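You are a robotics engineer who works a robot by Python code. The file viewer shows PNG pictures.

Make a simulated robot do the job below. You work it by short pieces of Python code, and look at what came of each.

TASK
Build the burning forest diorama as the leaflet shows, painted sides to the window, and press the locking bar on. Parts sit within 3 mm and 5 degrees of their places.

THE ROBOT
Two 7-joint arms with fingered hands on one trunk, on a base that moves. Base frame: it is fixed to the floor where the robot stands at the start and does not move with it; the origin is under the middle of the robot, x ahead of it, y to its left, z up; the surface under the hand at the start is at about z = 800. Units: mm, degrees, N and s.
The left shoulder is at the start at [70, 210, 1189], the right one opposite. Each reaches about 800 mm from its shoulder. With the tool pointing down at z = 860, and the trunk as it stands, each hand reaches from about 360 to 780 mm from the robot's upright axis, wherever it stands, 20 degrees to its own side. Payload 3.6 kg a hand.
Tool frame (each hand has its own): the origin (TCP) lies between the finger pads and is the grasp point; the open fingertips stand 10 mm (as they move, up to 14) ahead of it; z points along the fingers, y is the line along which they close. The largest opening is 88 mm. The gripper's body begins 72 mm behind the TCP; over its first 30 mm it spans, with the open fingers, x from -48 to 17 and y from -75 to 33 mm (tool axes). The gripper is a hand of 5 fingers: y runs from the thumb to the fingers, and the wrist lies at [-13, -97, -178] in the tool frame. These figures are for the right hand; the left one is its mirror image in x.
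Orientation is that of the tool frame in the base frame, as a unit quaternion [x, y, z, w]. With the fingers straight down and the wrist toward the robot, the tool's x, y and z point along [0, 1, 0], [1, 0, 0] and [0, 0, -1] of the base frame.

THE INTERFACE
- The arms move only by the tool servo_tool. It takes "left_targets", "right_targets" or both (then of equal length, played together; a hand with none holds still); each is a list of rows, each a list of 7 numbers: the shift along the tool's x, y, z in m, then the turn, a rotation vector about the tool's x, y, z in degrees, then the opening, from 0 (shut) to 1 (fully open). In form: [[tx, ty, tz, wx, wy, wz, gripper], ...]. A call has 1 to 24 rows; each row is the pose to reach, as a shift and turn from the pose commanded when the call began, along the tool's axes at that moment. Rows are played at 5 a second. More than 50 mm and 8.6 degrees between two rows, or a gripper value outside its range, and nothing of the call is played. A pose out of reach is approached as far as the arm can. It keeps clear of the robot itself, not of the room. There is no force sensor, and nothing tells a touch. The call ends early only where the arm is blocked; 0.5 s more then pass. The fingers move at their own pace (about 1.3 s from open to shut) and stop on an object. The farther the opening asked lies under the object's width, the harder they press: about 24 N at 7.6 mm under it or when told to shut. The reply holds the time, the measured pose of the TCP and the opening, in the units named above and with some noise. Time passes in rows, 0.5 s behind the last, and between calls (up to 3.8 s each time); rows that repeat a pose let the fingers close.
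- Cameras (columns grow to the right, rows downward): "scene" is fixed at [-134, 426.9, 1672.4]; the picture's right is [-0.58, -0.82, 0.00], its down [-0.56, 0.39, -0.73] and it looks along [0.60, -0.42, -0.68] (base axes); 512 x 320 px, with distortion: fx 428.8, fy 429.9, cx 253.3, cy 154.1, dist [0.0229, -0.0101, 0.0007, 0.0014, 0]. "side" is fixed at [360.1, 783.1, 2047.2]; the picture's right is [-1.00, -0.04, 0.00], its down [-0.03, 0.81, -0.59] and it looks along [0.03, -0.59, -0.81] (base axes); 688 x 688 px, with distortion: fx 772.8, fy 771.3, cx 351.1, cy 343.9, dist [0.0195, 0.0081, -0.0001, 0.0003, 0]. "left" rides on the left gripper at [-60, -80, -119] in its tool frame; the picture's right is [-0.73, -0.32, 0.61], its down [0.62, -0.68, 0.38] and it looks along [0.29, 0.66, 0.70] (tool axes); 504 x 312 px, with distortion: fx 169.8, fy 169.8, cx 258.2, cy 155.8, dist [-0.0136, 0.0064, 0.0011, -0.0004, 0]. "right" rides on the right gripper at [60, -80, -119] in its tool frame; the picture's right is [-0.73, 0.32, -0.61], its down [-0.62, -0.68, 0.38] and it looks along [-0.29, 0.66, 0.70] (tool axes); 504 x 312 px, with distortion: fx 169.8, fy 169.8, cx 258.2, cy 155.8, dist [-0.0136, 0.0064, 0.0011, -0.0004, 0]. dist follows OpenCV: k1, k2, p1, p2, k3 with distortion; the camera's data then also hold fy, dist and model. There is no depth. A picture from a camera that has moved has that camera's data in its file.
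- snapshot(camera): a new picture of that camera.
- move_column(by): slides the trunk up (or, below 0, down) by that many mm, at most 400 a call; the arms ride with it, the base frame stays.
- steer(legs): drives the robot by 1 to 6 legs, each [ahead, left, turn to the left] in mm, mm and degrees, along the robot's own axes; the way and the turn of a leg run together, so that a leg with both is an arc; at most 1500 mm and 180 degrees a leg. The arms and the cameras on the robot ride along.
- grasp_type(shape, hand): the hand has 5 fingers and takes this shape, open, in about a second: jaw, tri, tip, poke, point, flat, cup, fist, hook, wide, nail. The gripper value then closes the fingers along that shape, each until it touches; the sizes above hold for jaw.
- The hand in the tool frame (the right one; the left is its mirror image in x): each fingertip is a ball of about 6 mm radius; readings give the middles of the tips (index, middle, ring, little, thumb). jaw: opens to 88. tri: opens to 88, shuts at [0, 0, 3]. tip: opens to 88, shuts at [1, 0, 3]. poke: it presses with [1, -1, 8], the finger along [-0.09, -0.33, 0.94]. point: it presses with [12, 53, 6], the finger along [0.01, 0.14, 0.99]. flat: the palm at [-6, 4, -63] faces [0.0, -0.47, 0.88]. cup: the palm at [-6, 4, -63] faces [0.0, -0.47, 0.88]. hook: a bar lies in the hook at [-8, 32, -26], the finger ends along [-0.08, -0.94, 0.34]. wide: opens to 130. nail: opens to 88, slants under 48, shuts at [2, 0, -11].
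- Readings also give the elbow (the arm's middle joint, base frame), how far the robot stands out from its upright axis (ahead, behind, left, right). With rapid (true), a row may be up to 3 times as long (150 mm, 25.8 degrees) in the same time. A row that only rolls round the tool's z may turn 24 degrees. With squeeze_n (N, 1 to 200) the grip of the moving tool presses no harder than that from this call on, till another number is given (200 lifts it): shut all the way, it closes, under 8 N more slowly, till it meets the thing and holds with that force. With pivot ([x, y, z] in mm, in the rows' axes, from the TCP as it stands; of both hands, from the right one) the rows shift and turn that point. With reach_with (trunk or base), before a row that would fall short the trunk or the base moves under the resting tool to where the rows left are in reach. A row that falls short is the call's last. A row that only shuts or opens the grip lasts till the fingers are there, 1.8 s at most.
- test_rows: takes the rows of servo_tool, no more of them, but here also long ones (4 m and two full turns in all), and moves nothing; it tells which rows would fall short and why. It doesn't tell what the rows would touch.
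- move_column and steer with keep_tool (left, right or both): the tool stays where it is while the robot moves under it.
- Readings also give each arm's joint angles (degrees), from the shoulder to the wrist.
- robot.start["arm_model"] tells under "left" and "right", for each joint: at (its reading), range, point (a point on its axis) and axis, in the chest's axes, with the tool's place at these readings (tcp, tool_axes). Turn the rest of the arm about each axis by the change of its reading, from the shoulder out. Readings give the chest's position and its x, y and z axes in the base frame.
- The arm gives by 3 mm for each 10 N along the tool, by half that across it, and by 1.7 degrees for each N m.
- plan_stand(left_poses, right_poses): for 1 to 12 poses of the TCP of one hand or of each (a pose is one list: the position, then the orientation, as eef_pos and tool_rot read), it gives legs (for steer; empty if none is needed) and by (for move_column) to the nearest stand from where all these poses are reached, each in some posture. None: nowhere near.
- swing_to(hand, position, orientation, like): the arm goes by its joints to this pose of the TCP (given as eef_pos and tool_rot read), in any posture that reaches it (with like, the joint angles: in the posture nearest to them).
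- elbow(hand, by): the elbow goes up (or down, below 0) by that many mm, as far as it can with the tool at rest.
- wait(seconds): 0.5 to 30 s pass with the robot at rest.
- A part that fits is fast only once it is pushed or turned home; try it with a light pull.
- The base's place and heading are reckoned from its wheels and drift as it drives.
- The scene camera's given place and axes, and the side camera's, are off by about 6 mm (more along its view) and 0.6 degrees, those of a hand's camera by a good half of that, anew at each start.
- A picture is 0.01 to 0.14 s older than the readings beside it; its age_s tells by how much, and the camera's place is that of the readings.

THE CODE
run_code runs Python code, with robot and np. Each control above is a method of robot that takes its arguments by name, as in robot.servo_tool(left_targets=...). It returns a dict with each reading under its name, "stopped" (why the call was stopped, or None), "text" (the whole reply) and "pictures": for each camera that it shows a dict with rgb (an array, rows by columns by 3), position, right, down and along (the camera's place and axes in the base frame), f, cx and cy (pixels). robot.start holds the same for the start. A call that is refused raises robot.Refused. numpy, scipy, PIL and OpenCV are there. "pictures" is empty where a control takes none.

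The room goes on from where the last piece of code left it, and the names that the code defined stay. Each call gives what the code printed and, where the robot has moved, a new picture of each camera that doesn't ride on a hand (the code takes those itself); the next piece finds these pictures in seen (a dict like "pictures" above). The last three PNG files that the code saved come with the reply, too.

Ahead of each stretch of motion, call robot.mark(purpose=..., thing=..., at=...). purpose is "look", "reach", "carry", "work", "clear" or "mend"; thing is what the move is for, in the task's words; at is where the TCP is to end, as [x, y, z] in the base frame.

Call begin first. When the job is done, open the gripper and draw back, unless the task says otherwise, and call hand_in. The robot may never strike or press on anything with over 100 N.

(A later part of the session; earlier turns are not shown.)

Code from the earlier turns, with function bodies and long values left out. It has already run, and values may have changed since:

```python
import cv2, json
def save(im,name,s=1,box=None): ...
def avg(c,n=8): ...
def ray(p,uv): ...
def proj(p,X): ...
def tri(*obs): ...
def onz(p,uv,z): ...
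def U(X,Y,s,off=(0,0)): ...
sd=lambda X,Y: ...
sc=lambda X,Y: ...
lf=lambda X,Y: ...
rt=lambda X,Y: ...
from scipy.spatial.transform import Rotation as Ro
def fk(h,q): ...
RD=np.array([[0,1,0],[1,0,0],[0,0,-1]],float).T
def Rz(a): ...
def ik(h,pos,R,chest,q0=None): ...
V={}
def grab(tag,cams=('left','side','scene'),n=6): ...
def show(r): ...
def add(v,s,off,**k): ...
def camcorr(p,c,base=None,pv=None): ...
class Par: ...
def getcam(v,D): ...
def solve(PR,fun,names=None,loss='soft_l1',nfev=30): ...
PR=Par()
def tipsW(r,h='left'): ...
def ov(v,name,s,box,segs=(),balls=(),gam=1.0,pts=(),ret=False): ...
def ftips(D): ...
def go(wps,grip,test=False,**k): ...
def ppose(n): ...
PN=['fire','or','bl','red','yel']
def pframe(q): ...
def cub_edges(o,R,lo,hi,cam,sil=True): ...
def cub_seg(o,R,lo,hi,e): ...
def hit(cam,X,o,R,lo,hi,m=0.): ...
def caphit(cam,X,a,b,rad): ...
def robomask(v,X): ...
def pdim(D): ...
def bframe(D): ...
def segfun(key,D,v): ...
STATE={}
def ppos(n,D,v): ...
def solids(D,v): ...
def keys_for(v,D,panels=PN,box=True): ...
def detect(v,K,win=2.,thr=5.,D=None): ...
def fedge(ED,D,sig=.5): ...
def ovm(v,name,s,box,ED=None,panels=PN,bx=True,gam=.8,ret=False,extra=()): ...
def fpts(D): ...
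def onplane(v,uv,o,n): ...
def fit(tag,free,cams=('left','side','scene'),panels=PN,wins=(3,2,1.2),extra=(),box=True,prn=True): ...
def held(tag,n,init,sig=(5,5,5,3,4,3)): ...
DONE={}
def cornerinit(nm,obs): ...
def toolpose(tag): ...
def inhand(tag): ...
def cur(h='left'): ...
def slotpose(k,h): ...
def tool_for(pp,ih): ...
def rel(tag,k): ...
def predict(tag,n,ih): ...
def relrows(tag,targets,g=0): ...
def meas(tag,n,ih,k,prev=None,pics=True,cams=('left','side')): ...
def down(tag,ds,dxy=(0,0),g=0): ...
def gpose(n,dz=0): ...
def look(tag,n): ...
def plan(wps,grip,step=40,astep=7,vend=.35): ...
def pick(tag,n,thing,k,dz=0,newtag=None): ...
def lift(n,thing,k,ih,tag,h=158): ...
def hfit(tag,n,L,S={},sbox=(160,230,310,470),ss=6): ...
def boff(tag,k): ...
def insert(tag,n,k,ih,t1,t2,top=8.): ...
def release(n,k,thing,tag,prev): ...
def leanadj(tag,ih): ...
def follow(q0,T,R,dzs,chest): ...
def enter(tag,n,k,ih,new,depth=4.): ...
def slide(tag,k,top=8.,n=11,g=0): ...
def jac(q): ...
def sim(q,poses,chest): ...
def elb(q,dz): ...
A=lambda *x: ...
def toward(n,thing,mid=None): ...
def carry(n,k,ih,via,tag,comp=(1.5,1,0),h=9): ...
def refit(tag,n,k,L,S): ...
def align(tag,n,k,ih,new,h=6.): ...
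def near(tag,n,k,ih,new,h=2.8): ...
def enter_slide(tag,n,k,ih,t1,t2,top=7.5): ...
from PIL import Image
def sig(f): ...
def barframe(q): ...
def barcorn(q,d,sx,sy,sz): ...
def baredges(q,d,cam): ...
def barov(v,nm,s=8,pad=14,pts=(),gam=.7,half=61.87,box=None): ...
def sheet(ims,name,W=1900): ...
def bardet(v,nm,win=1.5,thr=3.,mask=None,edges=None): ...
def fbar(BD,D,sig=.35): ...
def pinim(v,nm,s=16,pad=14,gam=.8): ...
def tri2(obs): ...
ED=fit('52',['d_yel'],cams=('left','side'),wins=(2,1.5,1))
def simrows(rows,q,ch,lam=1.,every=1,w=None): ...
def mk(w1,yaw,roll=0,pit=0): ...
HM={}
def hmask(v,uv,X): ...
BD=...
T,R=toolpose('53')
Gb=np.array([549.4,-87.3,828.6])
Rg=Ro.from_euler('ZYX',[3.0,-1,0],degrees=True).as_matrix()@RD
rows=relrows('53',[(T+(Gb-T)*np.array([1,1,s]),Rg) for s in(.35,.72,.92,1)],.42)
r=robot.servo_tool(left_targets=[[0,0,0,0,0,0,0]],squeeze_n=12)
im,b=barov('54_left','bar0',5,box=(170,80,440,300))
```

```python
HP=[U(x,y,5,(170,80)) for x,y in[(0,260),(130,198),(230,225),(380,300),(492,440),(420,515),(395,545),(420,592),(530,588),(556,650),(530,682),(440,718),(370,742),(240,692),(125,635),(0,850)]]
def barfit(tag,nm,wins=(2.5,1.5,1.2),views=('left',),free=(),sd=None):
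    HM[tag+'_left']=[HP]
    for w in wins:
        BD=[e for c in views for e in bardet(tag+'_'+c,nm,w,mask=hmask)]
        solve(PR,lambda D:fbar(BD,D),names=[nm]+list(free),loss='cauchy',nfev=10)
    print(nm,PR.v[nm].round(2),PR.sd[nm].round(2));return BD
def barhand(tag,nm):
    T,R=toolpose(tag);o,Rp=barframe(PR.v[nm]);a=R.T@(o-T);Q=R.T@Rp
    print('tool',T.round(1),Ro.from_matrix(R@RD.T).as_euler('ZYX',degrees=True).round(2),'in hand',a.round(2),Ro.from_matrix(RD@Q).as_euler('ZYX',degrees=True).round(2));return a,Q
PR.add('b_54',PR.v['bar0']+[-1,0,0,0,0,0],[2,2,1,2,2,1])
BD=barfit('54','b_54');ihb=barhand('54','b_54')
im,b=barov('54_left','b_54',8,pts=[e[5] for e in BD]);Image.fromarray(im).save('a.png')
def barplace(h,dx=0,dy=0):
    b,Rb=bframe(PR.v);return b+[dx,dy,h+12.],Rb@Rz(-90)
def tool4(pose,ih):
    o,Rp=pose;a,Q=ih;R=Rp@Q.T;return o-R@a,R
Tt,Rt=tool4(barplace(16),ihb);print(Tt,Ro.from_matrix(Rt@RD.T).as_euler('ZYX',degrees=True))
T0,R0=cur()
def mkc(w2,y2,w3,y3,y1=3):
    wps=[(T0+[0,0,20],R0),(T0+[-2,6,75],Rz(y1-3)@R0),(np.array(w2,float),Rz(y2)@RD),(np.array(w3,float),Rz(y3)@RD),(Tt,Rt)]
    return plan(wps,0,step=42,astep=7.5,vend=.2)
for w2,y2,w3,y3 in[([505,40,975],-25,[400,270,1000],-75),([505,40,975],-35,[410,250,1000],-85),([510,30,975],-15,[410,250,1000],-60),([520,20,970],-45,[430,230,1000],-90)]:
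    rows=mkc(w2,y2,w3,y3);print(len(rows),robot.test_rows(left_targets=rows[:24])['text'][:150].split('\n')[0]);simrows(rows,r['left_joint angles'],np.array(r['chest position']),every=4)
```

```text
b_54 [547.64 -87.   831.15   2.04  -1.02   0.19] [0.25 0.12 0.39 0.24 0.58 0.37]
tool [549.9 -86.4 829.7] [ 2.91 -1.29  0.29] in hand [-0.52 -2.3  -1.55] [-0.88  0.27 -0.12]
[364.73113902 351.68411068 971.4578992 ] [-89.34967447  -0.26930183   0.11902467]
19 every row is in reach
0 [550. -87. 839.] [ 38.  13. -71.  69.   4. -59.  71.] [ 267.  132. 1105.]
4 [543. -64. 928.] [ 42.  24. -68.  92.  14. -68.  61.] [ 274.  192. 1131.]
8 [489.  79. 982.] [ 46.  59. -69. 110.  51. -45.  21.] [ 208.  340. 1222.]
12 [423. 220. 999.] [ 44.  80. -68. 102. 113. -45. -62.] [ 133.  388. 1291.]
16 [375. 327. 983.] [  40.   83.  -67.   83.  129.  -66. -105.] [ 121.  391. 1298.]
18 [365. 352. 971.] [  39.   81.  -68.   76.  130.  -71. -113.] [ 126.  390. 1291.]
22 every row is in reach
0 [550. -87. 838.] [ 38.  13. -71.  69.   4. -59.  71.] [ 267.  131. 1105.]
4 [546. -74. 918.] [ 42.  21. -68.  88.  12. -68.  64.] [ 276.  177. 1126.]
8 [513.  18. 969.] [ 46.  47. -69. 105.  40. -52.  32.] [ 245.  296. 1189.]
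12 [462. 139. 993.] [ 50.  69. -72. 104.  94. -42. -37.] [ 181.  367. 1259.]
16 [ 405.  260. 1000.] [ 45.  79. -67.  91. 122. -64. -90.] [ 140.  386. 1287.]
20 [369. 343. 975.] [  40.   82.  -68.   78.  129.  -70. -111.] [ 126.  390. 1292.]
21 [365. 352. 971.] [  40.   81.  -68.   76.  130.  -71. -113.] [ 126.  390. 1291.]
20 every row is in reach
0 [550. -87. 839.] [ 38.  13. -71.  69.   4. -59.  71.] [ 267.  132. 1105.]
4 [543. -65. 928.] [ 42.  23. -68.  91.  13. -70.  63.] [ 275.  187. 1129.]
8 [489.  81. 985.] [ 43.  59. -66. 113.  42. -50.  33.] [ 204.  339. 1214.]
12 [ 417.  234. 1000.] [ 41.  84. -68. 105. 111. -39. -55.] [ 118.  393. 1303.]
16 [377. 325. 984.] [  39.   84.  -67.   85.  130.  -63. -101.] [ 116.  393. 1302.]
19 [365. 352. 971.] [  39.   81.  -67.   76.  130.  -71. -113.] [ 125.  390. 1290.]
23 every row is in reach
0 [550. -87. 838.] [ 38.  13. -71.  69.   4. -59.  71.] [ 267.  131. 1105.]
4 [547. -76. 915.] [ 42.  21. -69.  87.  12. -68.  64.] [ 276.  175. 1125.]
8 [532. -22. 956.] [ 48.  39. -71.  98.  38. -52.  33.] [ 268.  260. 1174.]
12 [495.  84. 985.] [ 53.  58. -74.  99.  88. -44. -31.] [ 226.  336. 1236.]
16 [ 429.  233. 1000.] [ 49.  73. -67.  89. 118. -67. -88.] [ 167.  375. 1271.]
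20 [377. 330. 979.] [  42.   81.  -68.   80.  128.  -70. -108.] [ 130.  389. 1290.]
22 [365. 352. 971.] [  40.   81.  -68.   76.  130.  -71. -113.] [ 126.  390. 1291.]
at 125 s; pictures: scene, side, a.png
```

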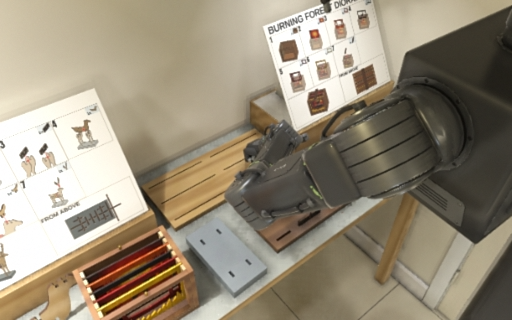

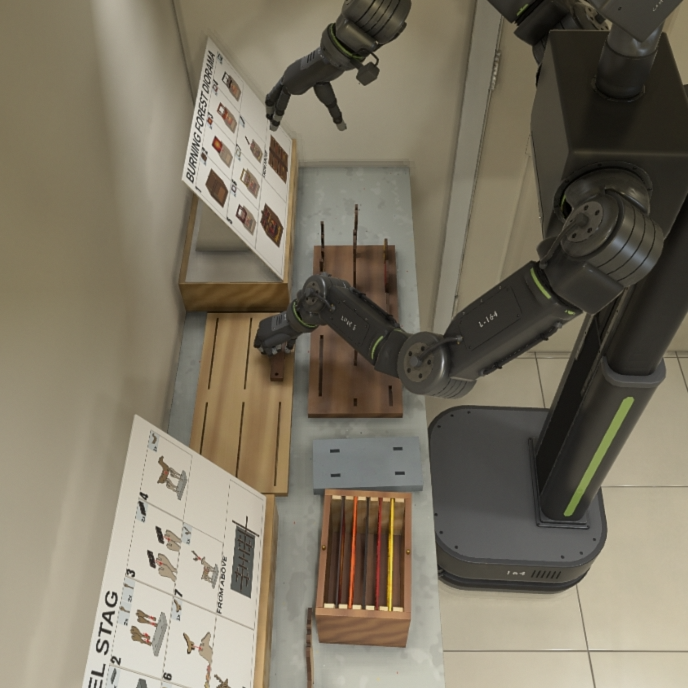

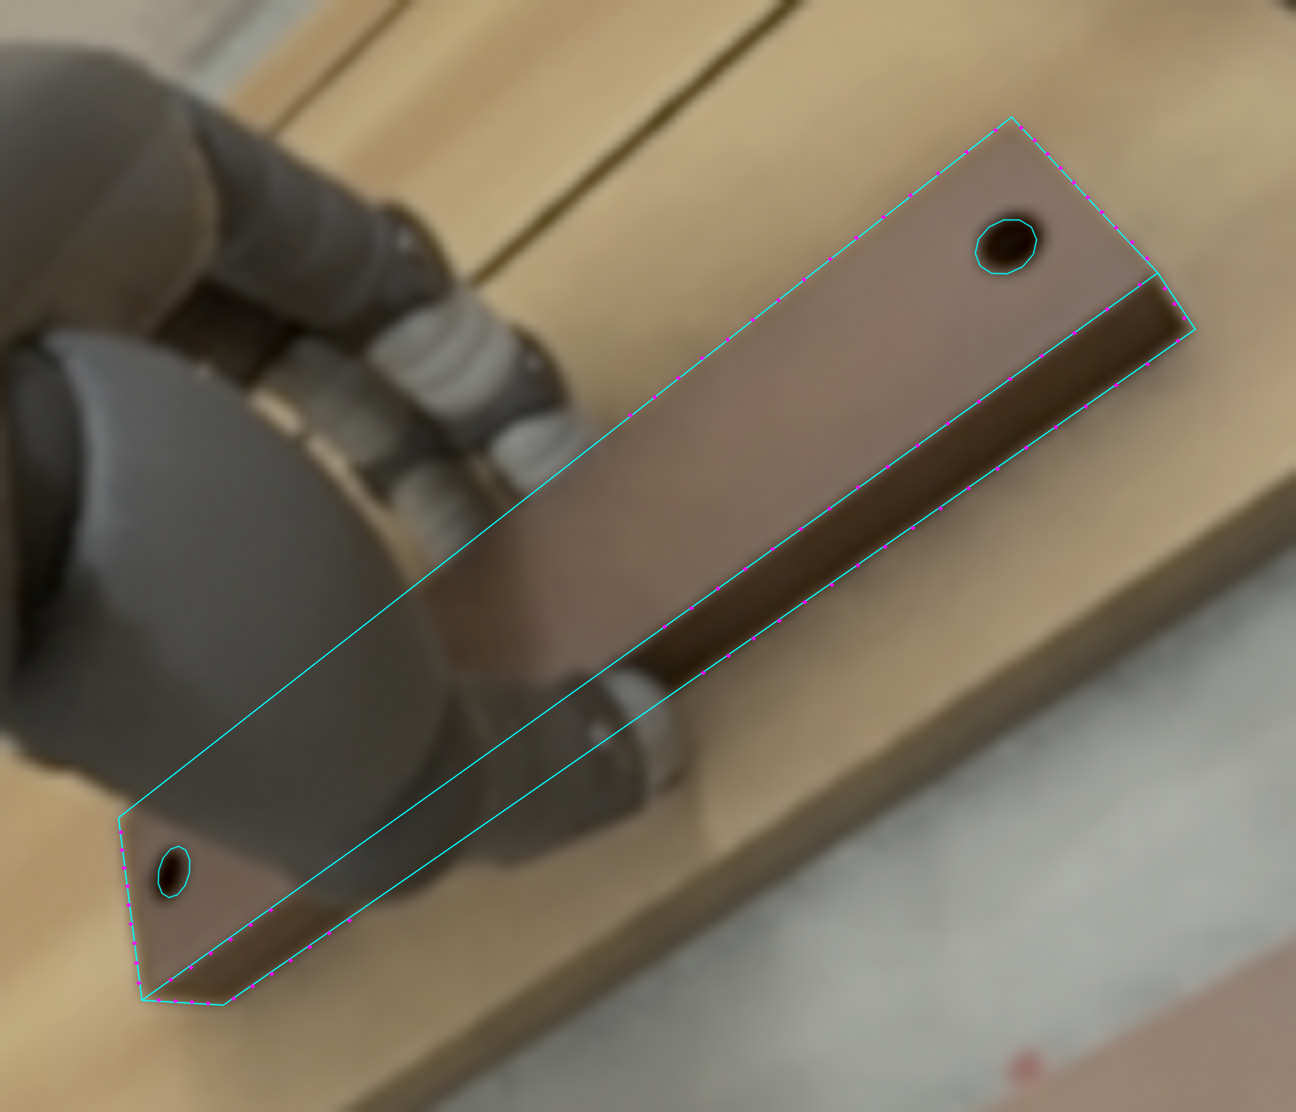

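```python
rows=mkc([505,40,975],-25,[400,270,1000],-75)
robot.mark(purpose='carry',thing='locking bar',at=list(tool4(barplace(0),ihb)[0]))
r=robot.servo_tool(left_targets=rows);show(r);print(r['left_fingertips'])
def barpred(tag,nm,ih,sd=(2,2,2,3,3,3)):
    T,R=toolpose(tag);a,Q=ih;PR.add(nm,np.r_[T+R@a,Ro.from_matrix(R@Q).as_euler('ZYX',degrees=True)],list(sd))
grab('55');PR.add('pv_55_left',np.zeros(6),[1.5,1.5,1.5,.3,.3,.3]);STATE['55']=dict(DONE);barpred('55','b_55',ihb)
def barsegs(v,nm):
    p=getcam(v,PR.v);q=PR.v[nm];d=PR.v['bard'];o,R=barframe(q)
    segs=[(barcorn(q,d,*a),barcorn(q,d,*b)) for a,b in baredges(q,d,p['position'])];t=np.linspace(0,2*np.pi,13)
    for sg in(1,-1):
        c=[o+R@[3*np.cos(a),sg*61.87+3*np.sin(a),0] for a in t];segs+=list(zip(c[:-1],c[1:]))
    return segs
ovm('55_left','a.png',5,(150,40,480,312),None,panels=[],extra=barsegs('55_left','b_55'))
ovm('55_side','b.png',8,(300,470,430,650),None,panels=[],extra=barsegs('55_side','b_55'))
```

```text
t 130.3 stop None pos [365.0, 350.8, 969.8] rot [1.0, 0.005, 0.002, 0.004] open 17.0 q [37.0, 81.6, -65.3, 76.9, 129.5, -70.5, -112.7] elbow [120.1, 388.9, 1289.3] chest [4.3, -116.9, 1338.4]
[[-7.0, 13.1, 3.9], [7.8, 14.1, 3.3], [20.4, -4.6, -55.3], [31.1, -5.2, -58.9], [0.6, -17.9, 2.6]]
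at 130 s; pictures: scene, side, a.png, b.png
```

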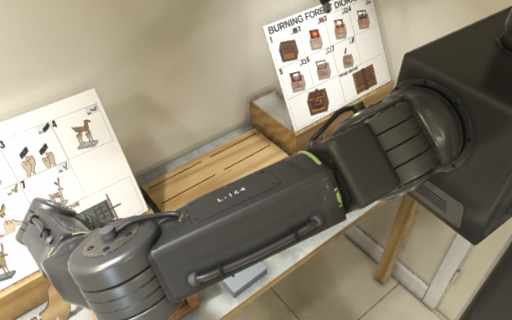

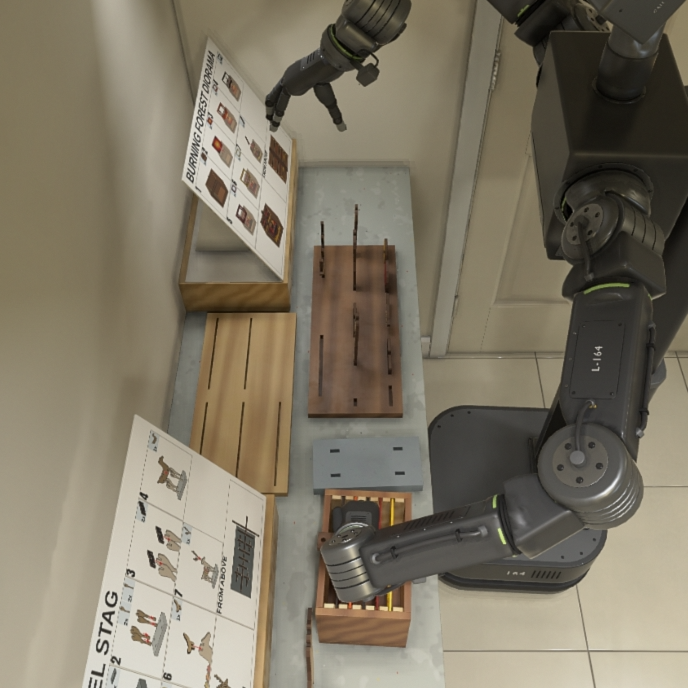

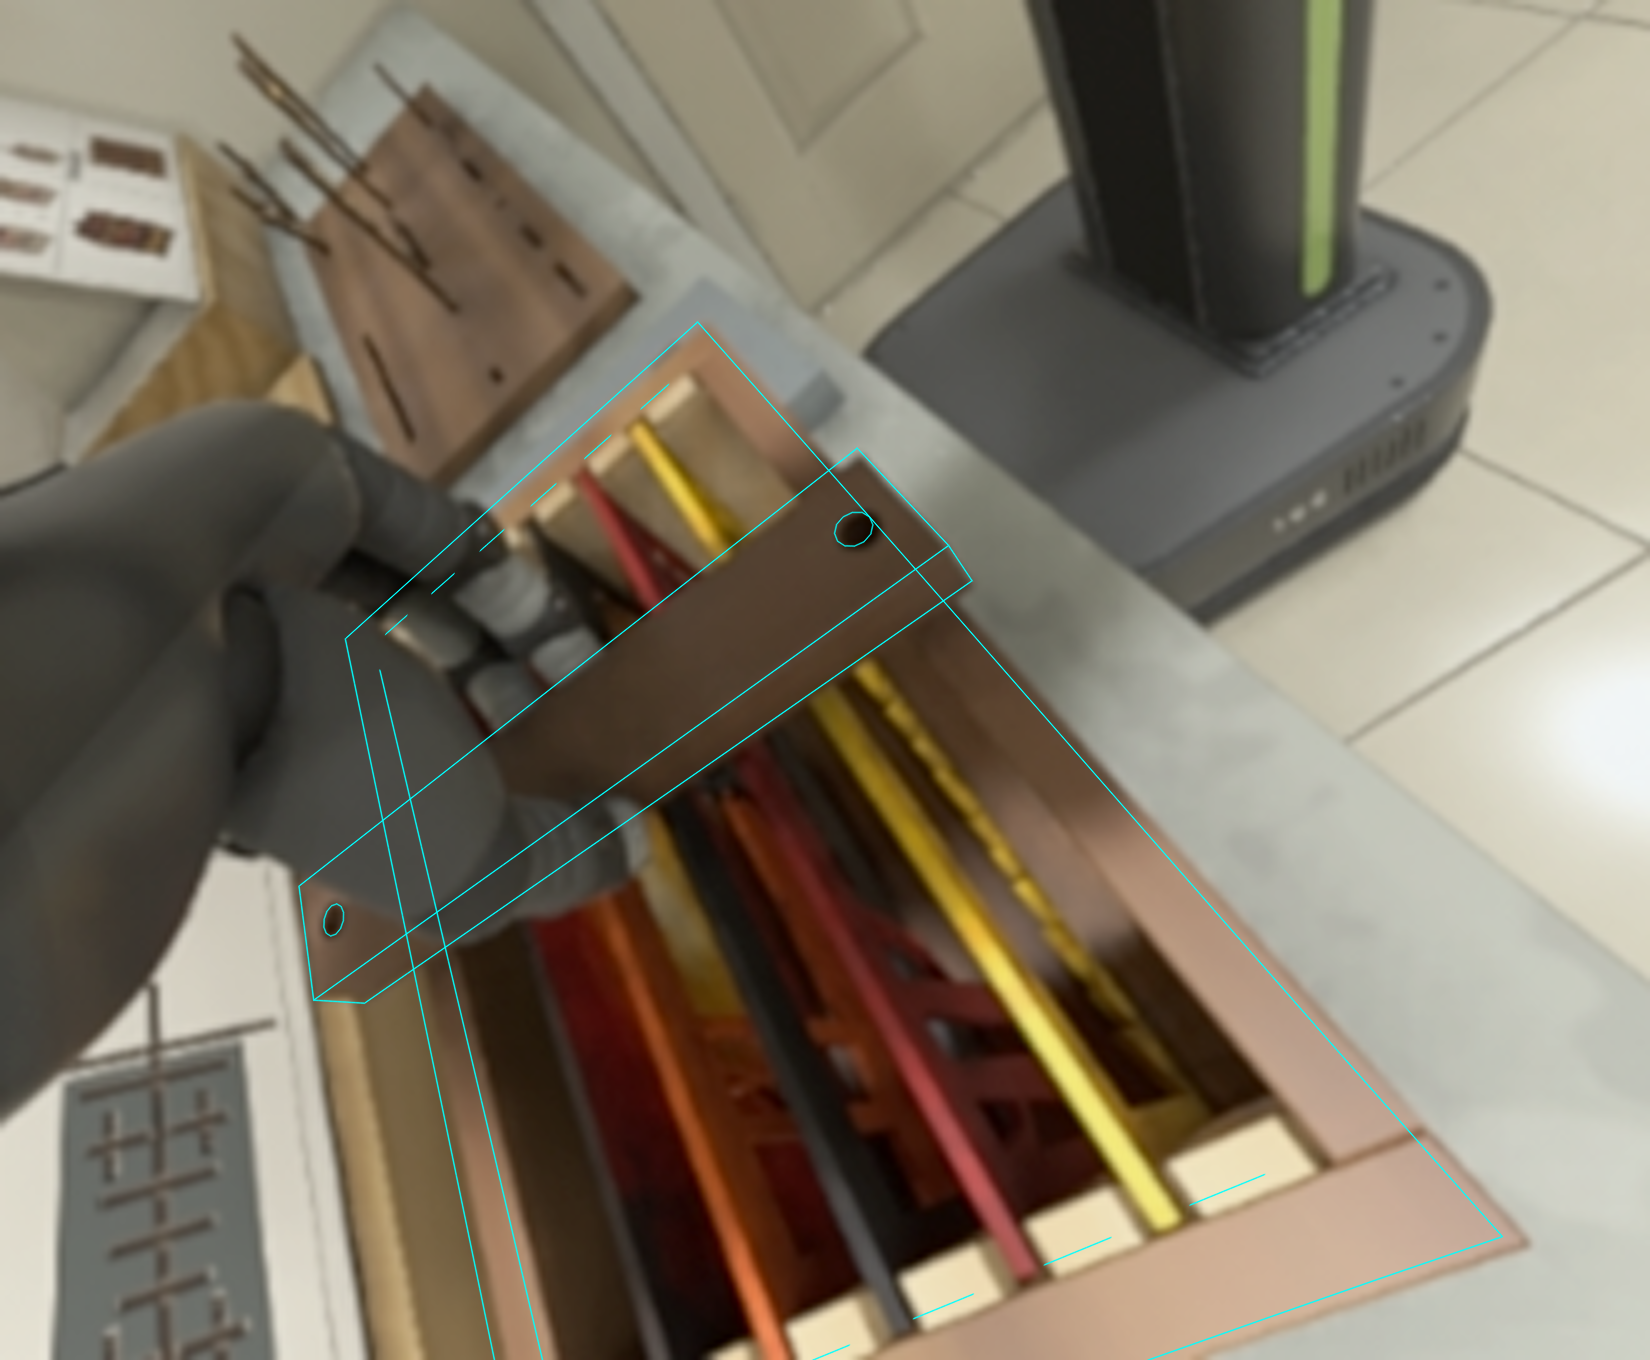

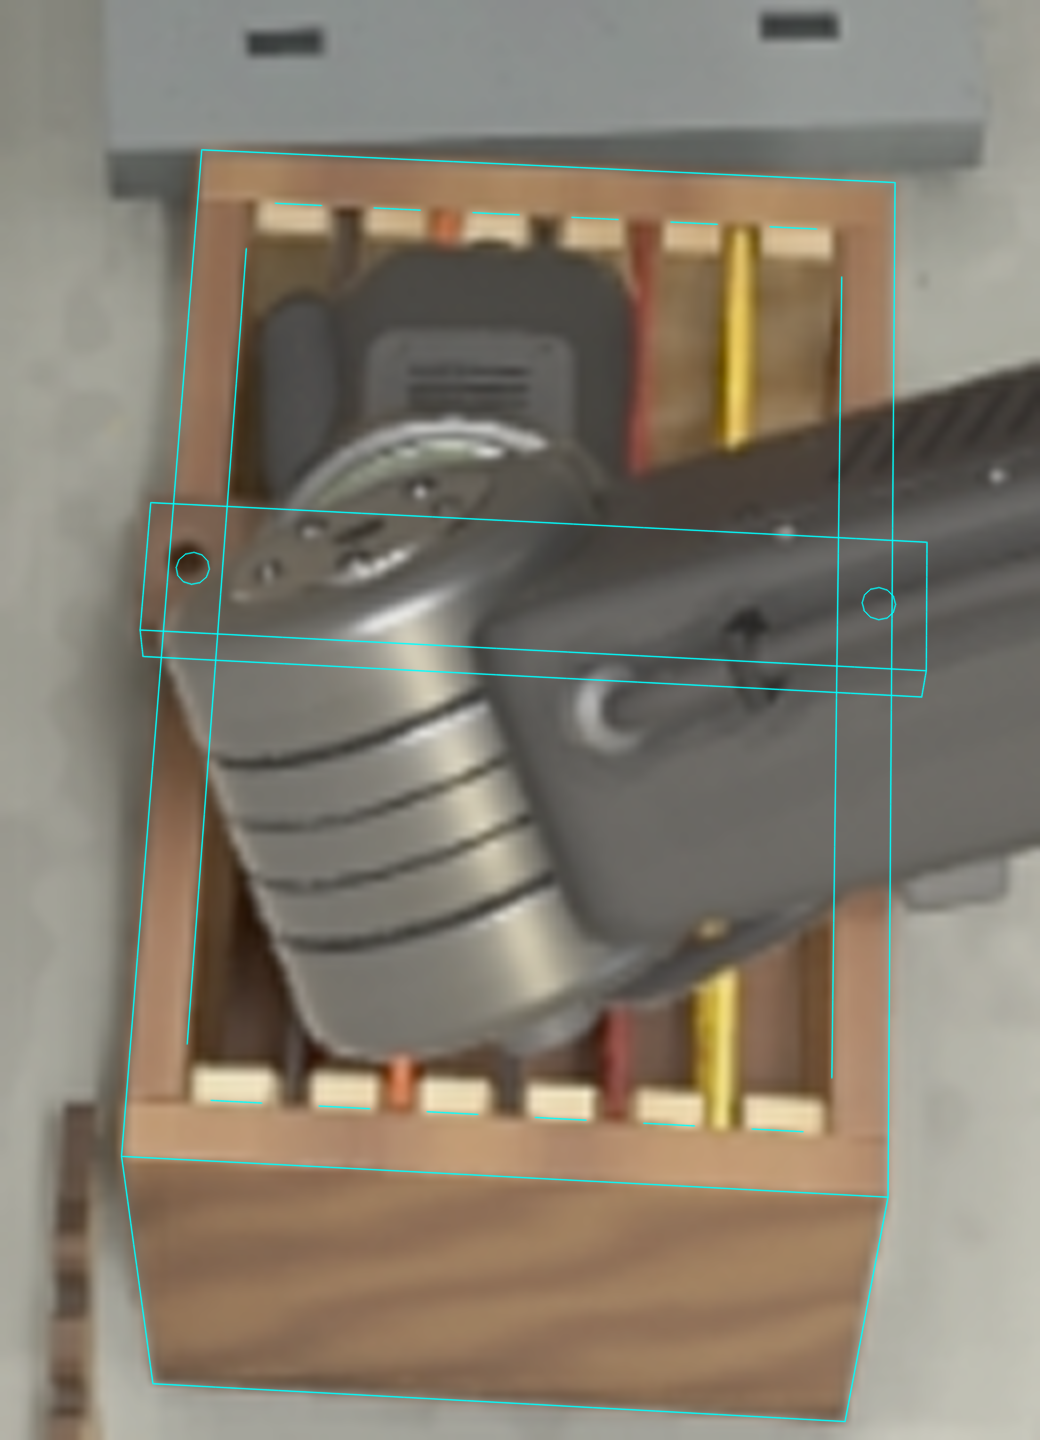

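```python
K=keys_for('55_left',PR.v,PN,True);print(K)
ED=detect('55_left',K,5.);print(len(ED),type(ED[0]),[ (type(x),np.shape(x)) if not isinstance(x,(str,tuple)) else x for x in ED[0]])
print(ED[0])
save(V['55_left'],'a.png',3,(0,0,504,312))
```

```text
[('p', 'fire', (1, 0, 0, 2, 0)), ('p', 'fire', (1, 0, 1, 2, 1)), ('p', 'fire', (2, 0, 0, 1, 0)), ('p', 'fire', (2, 0, 0, 1, 1)), ('p', 'or', (1, 0, 0, 2, 0)), ('p', 'or', (1, 0, 1, 2, 1)), ('p', 'or', (2, 0, 0, 1, 0)), ('p', 'or', (2, 0, 0, 1, 1)), ('p', 'bl', (1, 0, 0, 2, 0)), ('p', 'bl', (1, 0, 1, 2, 1)), ('p', 'bl', (2, 0, 0, 1, 0)), ('p', 'bl', (2, 0, 0, 1, 1)), ('p', 'red', (1, 0, 0, 2, 0)), ('p', 'red', (1, 0, 1, 2, 1)), ('p', 'red', (2, 0, 0, 1, 0)), ('p', 'red', (2, 0, 0, 1, 1)), ('p', 'yel', (1, 0, 0, 2, 0)), ('p', 'yel', (1, 0, 1, 2, 1)), ('p', 'yel', (2, 0, 0, 1, 0)), ('p', 'yel', (2, 0, 0, 1, 1)), ('b', 'ox', -1, 0), ('b', 'oy', 0, -1), ('b', 'ribo', 0, -1), ('b', 'ribo', 1, -1), ('b', 'ribo', 2, -1), ('b', 'ribo', 3, -1), ('b', 'ribo', 4, -1), ('b', 'ribo', 5, -1), ('b', 'ox', 1, 0), ('b', 'oy', 0, 1), ('b', 'ix', 1, 0), ('b', 'ribo', 0, 1), ('b', 'ribo', 1, 1), ('b', 'ribo', 2, 1), ('b', 'ribo', 3, 1), ('b', 'ribo', 4, 1), ('b', 'ribo', 5, 1)]
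Traceback (most recent call last):
  File "code91", line 2, in <module>
    ED=detect('55_left',K,5.);print(len(ED),type(ED[0]),[ (type(x),np.shape(x)) if not isinstance(x,(str,tuple)) else x for x in ED[0]])
TypeError: unhashable type: 'numpy.ndarray'
at 130 s; pictures: none, as the robot has not moved
```

```python
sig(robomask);import dis
dis.dis(robomask)
```

```text
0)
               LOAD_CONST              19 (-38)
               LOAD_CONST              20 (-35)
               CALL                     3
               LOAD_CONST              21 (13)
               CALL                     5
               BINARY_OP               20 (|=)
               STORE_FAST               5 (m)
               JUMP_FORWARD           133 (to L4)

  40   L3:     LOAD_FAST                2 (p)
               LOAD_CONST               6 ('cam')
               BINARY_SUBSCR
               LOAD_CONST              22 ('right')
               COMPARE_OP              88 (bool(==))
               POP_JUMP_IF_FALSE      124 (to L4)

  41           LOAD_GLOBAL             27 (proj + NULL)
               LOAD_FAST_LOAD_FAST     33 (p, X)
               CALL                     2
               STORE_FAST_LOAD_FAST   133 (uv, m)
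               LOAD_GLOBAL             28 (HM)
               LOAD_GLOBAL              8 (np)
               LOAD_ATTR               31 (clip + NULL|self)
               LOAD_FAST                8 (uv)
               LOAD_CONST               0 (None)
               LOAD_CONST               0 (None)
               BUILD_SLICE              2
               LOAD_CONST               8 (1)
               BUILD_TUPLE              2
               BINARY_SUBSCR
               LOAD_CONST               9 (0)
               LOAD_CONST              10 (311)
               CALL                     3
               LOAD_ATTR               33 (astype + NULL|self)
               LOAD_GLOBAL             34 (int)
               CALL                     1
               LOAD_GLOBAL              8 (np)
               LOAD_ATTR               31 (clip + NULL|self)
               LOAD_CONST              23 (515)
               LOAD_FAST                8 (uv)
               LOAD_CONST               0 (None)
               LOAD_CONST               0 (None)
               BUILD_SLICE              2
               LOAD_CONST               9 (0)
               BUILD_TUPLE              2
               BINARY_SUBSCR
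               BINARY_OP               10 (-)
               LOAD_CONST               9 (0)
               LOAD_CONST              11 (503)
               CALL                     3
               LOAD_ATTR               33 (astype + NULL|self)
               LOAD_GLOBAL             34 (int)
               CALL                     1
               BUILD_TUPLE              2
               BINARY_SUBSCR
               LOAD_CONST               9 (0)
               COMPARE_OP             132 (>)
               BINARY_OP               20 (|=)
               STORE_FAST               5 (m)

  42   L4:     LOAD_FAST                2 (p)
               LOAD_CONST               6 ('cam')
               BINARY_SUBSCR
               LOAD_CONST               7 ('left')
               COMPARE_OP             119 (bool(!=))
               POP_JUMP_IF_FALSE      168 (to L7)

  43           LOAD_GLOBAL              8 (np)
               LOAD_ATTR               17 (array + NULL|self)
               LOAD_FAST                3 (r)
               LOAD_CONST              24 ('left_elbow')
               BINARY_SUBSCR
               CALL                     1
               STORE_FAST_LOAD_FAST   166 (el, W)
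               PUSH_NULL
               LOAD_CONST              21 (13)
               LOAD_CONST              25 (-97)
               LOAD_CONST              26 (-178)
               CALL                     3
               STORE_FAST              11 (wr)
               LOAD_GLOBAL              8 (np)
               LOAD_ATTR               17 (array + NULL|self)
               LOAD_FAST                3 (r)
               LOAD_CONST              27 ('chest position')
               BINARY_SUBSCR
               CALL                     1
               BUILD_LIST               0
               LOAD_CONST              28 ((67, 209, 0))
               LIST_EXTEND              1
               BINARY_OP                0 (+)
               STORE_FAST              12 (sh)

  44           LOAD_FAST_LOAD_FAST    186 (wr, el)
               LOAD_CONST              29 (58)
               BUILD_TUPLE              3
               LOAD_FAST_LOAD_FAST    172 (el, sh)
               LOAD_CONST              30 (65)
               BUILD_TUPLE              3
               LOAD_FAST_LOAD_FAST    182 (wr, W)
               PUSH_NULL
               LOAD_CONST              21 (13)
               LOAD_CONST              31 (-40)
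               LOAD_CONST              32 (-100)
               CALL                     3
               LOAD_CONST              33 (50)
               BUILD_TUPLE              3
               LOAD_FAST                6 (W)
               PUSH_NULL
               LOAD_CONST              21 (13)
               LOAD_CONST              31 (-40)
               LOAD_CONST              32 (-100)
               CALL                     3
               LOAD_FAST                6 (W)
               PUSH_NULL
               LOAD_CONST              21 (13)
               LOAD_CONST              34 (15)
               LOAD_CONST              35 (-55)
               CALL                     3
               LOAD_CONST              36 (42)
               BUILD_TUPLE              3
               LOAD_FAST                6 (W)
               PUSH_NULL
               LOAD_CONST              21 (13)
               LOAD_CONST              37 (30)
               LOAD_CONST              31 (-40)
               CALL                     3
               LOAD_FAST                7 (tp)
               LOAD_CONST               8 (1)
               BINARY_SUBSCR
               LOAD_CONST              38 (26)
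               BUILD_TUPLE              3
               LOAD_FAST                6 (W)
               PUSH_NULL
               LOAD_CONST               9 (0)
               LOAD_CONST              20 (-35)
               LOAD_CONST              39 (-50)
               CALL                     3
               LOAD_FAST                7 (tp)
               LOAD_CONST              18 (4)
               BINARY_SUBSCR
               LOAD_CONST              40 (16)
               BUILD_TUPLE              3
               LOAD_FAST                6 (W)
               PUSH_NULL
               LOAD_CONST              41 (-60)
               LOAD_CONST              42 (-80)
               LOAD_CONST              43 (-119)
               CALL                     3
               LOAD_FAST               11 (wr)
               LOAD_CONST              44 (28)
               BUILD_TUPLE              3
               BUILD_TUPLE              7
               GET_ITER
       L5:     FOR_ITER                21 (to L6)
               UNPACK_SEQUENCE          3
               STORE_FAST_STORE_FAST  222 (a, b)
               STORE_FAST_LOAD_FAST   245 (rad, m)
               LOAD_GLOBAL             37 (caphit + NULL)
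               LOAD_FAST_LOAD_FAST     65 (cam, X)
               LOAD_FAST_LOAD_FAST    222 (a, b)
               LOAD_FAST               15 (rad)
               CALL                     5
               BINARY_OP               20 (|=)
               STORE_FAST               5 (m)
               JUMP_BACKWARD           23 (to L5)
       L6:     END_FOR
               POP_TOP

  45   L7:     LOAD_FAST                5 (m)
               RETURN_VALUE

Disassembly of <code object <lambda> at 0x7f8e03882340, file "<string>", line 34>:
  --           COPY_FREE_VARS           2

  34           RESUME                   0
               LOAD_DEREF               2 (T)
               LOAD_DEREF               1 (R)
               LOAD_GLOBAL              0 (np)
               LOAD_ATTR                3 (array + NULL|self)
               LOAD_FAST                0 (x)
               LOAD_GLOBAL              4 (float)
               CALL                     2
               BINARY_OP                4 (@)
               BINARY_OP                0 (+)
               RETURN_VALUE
at 130 s; pictures: none, as the robot has not moved
```

```python
HMP=dict(HM)
def hmask(v,uv,X):
    if v in HMP: return any(cv2.pointPolygonTest(np.array(P_,np.float32),(float(uv[0]),float(uv[1])),True)>-3 for P_ in HMP[v])
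    return False
def barfit(tag,nm,wins=(2.5,1.5,1.2),views=('left',),free=(),poly=None,edges=None):
    HMP[tag+'_left']=[HP if poly is None else poly]
    for w in wins:
        BD=[e for c in views for e in bardet(tag+'_'+c,nm,w,mask=hmask,edges=edges)]
        solve(PR,lambda D:fbar(BD,D),names=[nm]+list(free),loss='cauchy',nfev=10)
    print(nm,PR.v[nm].round(2),PR.sd[nm].round(2));return BD
def setmask(v,nm=None,poly=None):
    global HM
    HM=np.zeros((312,504),np.uint8);P_=np.array(HP if poly is None else poly);cv2.fillPoly(HM,[np.vstack([[[0,100]],P_,[[130,311],[0,311]]]).astype(np.int32)],1)
    if nm:
        uv=proj(getcam(v,PR.v),np.array([barcorn(PR.v[nm],PR.v['bard'],x,y,z) for x in(1,-1) for y in(1,-1) for z in(0,1)]))
        cv2.fillPoly(HM,[cv2.convexHull(uv.astype(np.int32))],1)
    HM=cv2.dilate(HM,np.ones((9,9),np.uint8))
def camfit(tag,nm=None,wins=(6,4,2,1.2),poly=None):
    v=tag+'_left';setmask(v,nm,poly)
    for w in wins:
        K=[k for k in keys_for(v,PR.v,PN,True) if k[0]=='b' or (w<3 and k[1] in('yel','or','red') and k[2][0]==1 and k[2][4]==1)]
        ED=detect(v,K,w);solve(PR,lambda D:fedge(ED,D,.3),names=['pv_'+v],loss='cauchy' if w<3 else 'soft_l1',nfev=10)
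    print('pv',PR.v['pv_'+v].round(2),PR.sd['pv_'+v].round(2));return ED
ED=camfit('55','b_55')
barpred('55','b_55',ihb);BD=barfit('55','b_55',wins=(1.5,1.2));ih55=barhand('55','b_55')
def holeoff(nm):
    o,R=barframe(PR.v[nm]);b,Rb=bframe(PR.v);out=[]
    for sg,n in((1,'back'),(-1,'front')):
        e=Rb.T@(o+R@[0,sg*61.87,-12]-b)-[sg*61.87,0,0];out.append(e);print(n,'hole (underside) from pin foot',e.round(2))
    return np.array(out)
holeoff('b_55')
ovm('55_left','a.png',5,(150,40,480,312),ED,panels=[],extra=barsegs('55_left','b_55'))
```

```text
pv [ 1.05 -1.62  0.62  0.09 -0.3  -0.11] [0.41 0.39 0.4  0.14 0.16 0.07]
b_55 [364.83 352.43 973.17 -90.71  -1.26   1.04] [0.12 0.29 0.47 0.3  0.65 0.46]
tool [365.1 349.2 971.1] [-89.55  -0.5    0.43] in hand [-0.21 -3.22 -2.14] [-1.15 -0.76  0.6 ]
back hole (underside) from pin foot [ 0.86 -2.32 17.3 ]
front hole (underside) from pin foot [ 0.89 -1.31 15.05]
at 130 s; pictures: a.png
```

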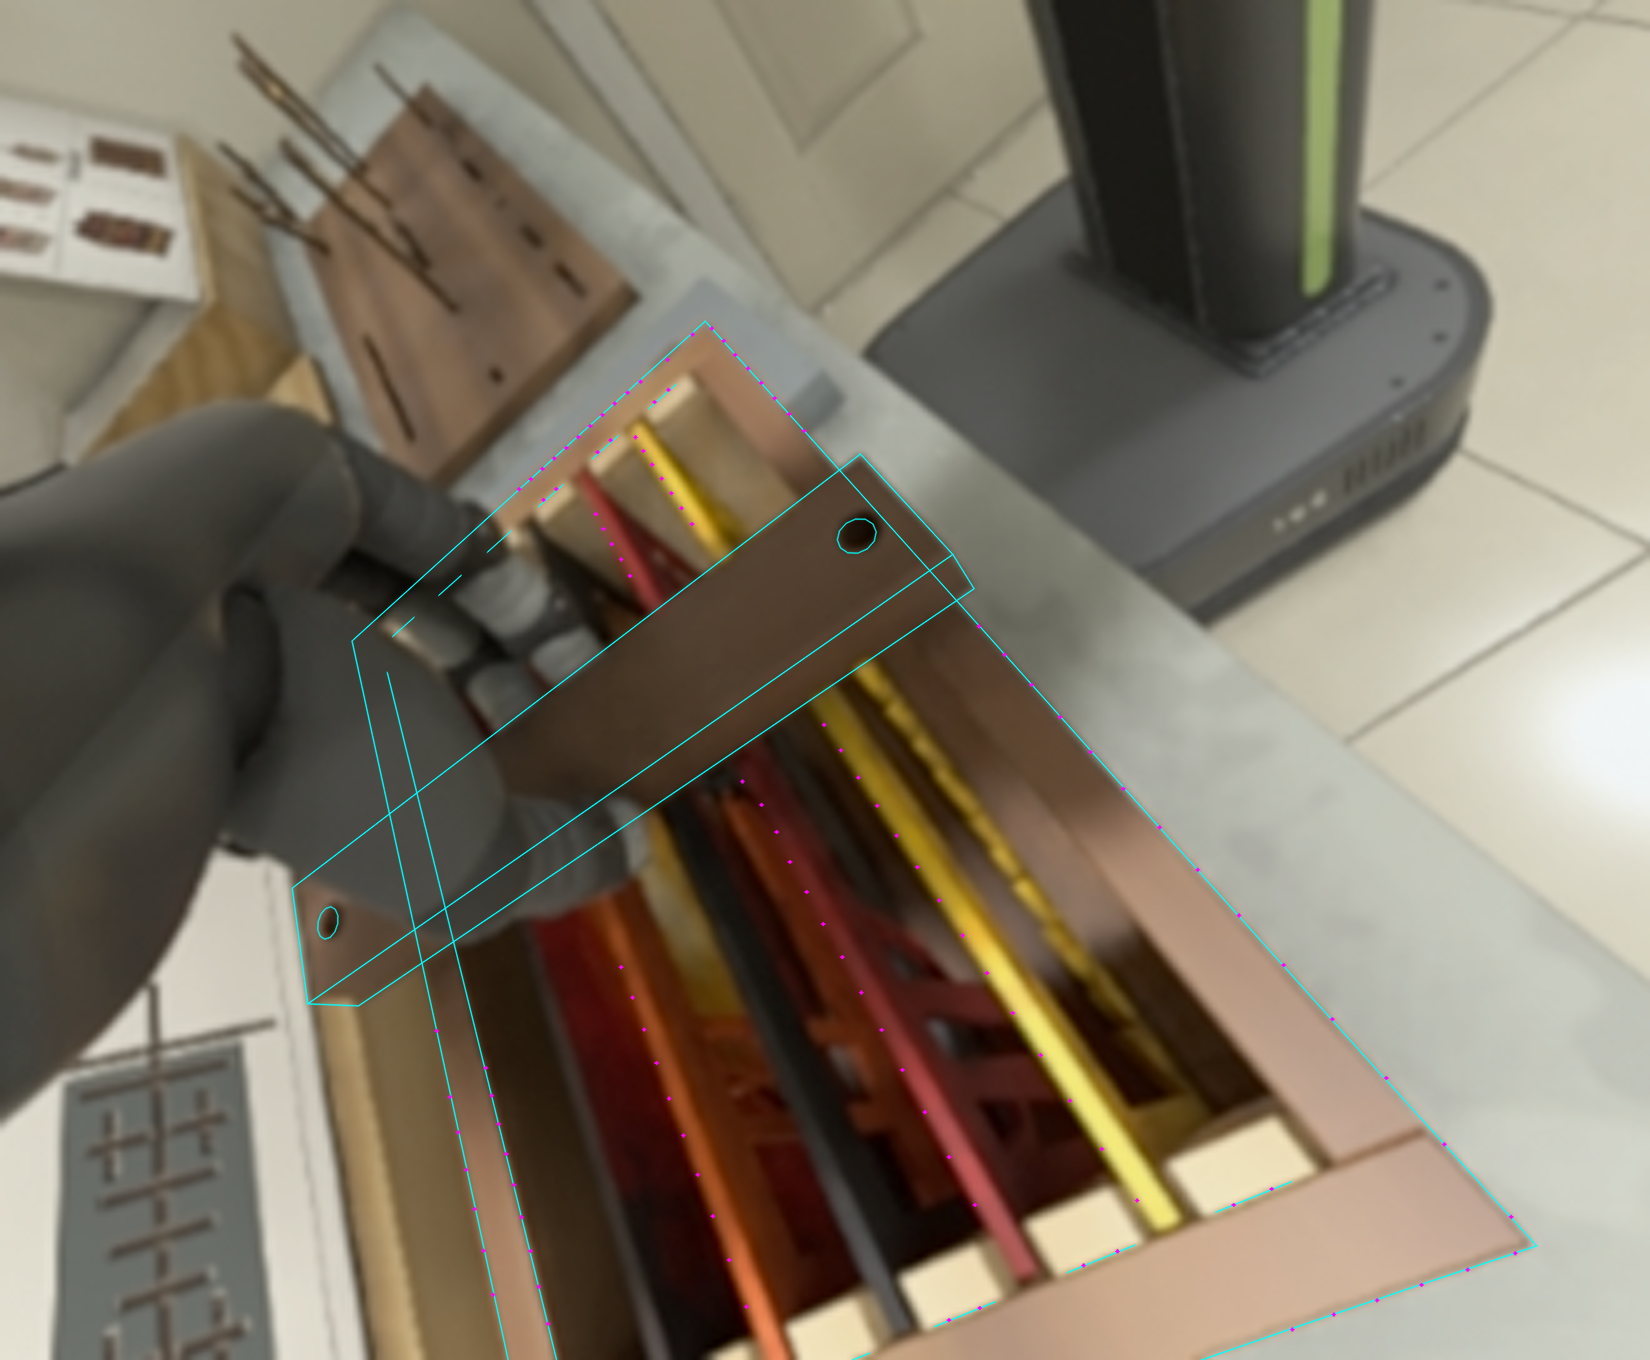

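```python
def holec(v,uv0,rad=7,inner=None):
    im=V[v]['rgb'].astype(float).sum(2)/3;s=8;x0,y0=int(round(uv0[0]))-rad,int(round(uv0[1]))-rad
    c=cv2.resize(im[y0:y0+2*rad+1,x0:x0+2*rad+1],None,fx=s,fy=s,interpolation=cv2.INTER_CUBIC)
    yy,xx=np.mgrid[:c.shape[0],:c.shape[1]];u=(xx+.5)/s-.5+x0;w=(yy+.5)/s-.5+y0;d=np.hypot(u-uv0[0],w-uv0[1])
    rr=inner or rad-1.5
    bg=np.median(c[(d>rr-1)&(d<rr+.5)]);mn=c[d<3].min();out=[]
    for f in(.5,.7):
        m=(c<mn+f*(bg-mn))&(d<rr);n,lab=cv2.connectedComponents(m.astype(np.uint8));k=lab[np.unravel_index(np.argmin(np.where(d<3,c,999)),c.shape)];m=lab==k
        out.append([u[m].mean(),w[m].mean(),m.sum()/s/s])
    return np.array(out)
def holeuv(v,nm):
    o,R=barframe(PR.v[nm]);return proj(getcam(v,PR.v),np.array([o+R@[0,sg*61.87,0] for sg in(1,-1)]))
barpred('55','b_55',ihb)
ims=[]
for v,nm in(('54_left','b_54'),('55_left','b_55')):
    for uv,rad in zip(holeuv(v,nm),(6,8)):
        h=holec(v,uv,rad);print(v,uv.round(2),h.round(2).tolist())
        box=(int(uv[0]-20),int(uv[1]-20),int(uv[0]+26),int(uv[1]+22))
        ims.append(ov(v,None,16,box,barsegs(v,nm),gam=.6,pts=[h[0,:2],h[1,:2]],ret=True))
sheet(ims,'a.png',1500)
uv=holeuv('55_side','b_55')[0];box=(int(uv[0]-14),int(uv[1]-16),int(uv[0]+20),int(uv[1]+16))
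sheet([ov('55_side',None,22,box,barsegs('55_side','b_55'),gam=.6,ret=True),ov('55_side',None,22,box,[],gam=.6,ret=True)],'b.png',1520)
holeoff('b_55')
```

```text
54_left [216.24 223.47] [[215.63, 223.9, 17.78], [215.62, 223.91, 25.5]]
54_left [320.2  145.33] [[320.93, 144.79, 44.91], [320.92, 144.85, 56.62]]
55_left [216.24 223.47] [[216.25, 223.91, 17.12], [216.44, 223.85, 25.36]]
55_left [320.2  145.33] [[321.66, 145.76, 45.98], [321.61, 145.81, 57.67]]
back hole (underside) from pin foot [ 0.42 -2.75 15.93]
front hole (underside) from pin foot [ 0.43 -2.31 15.25]
at 130 s; pictures: a.png, b.png
```

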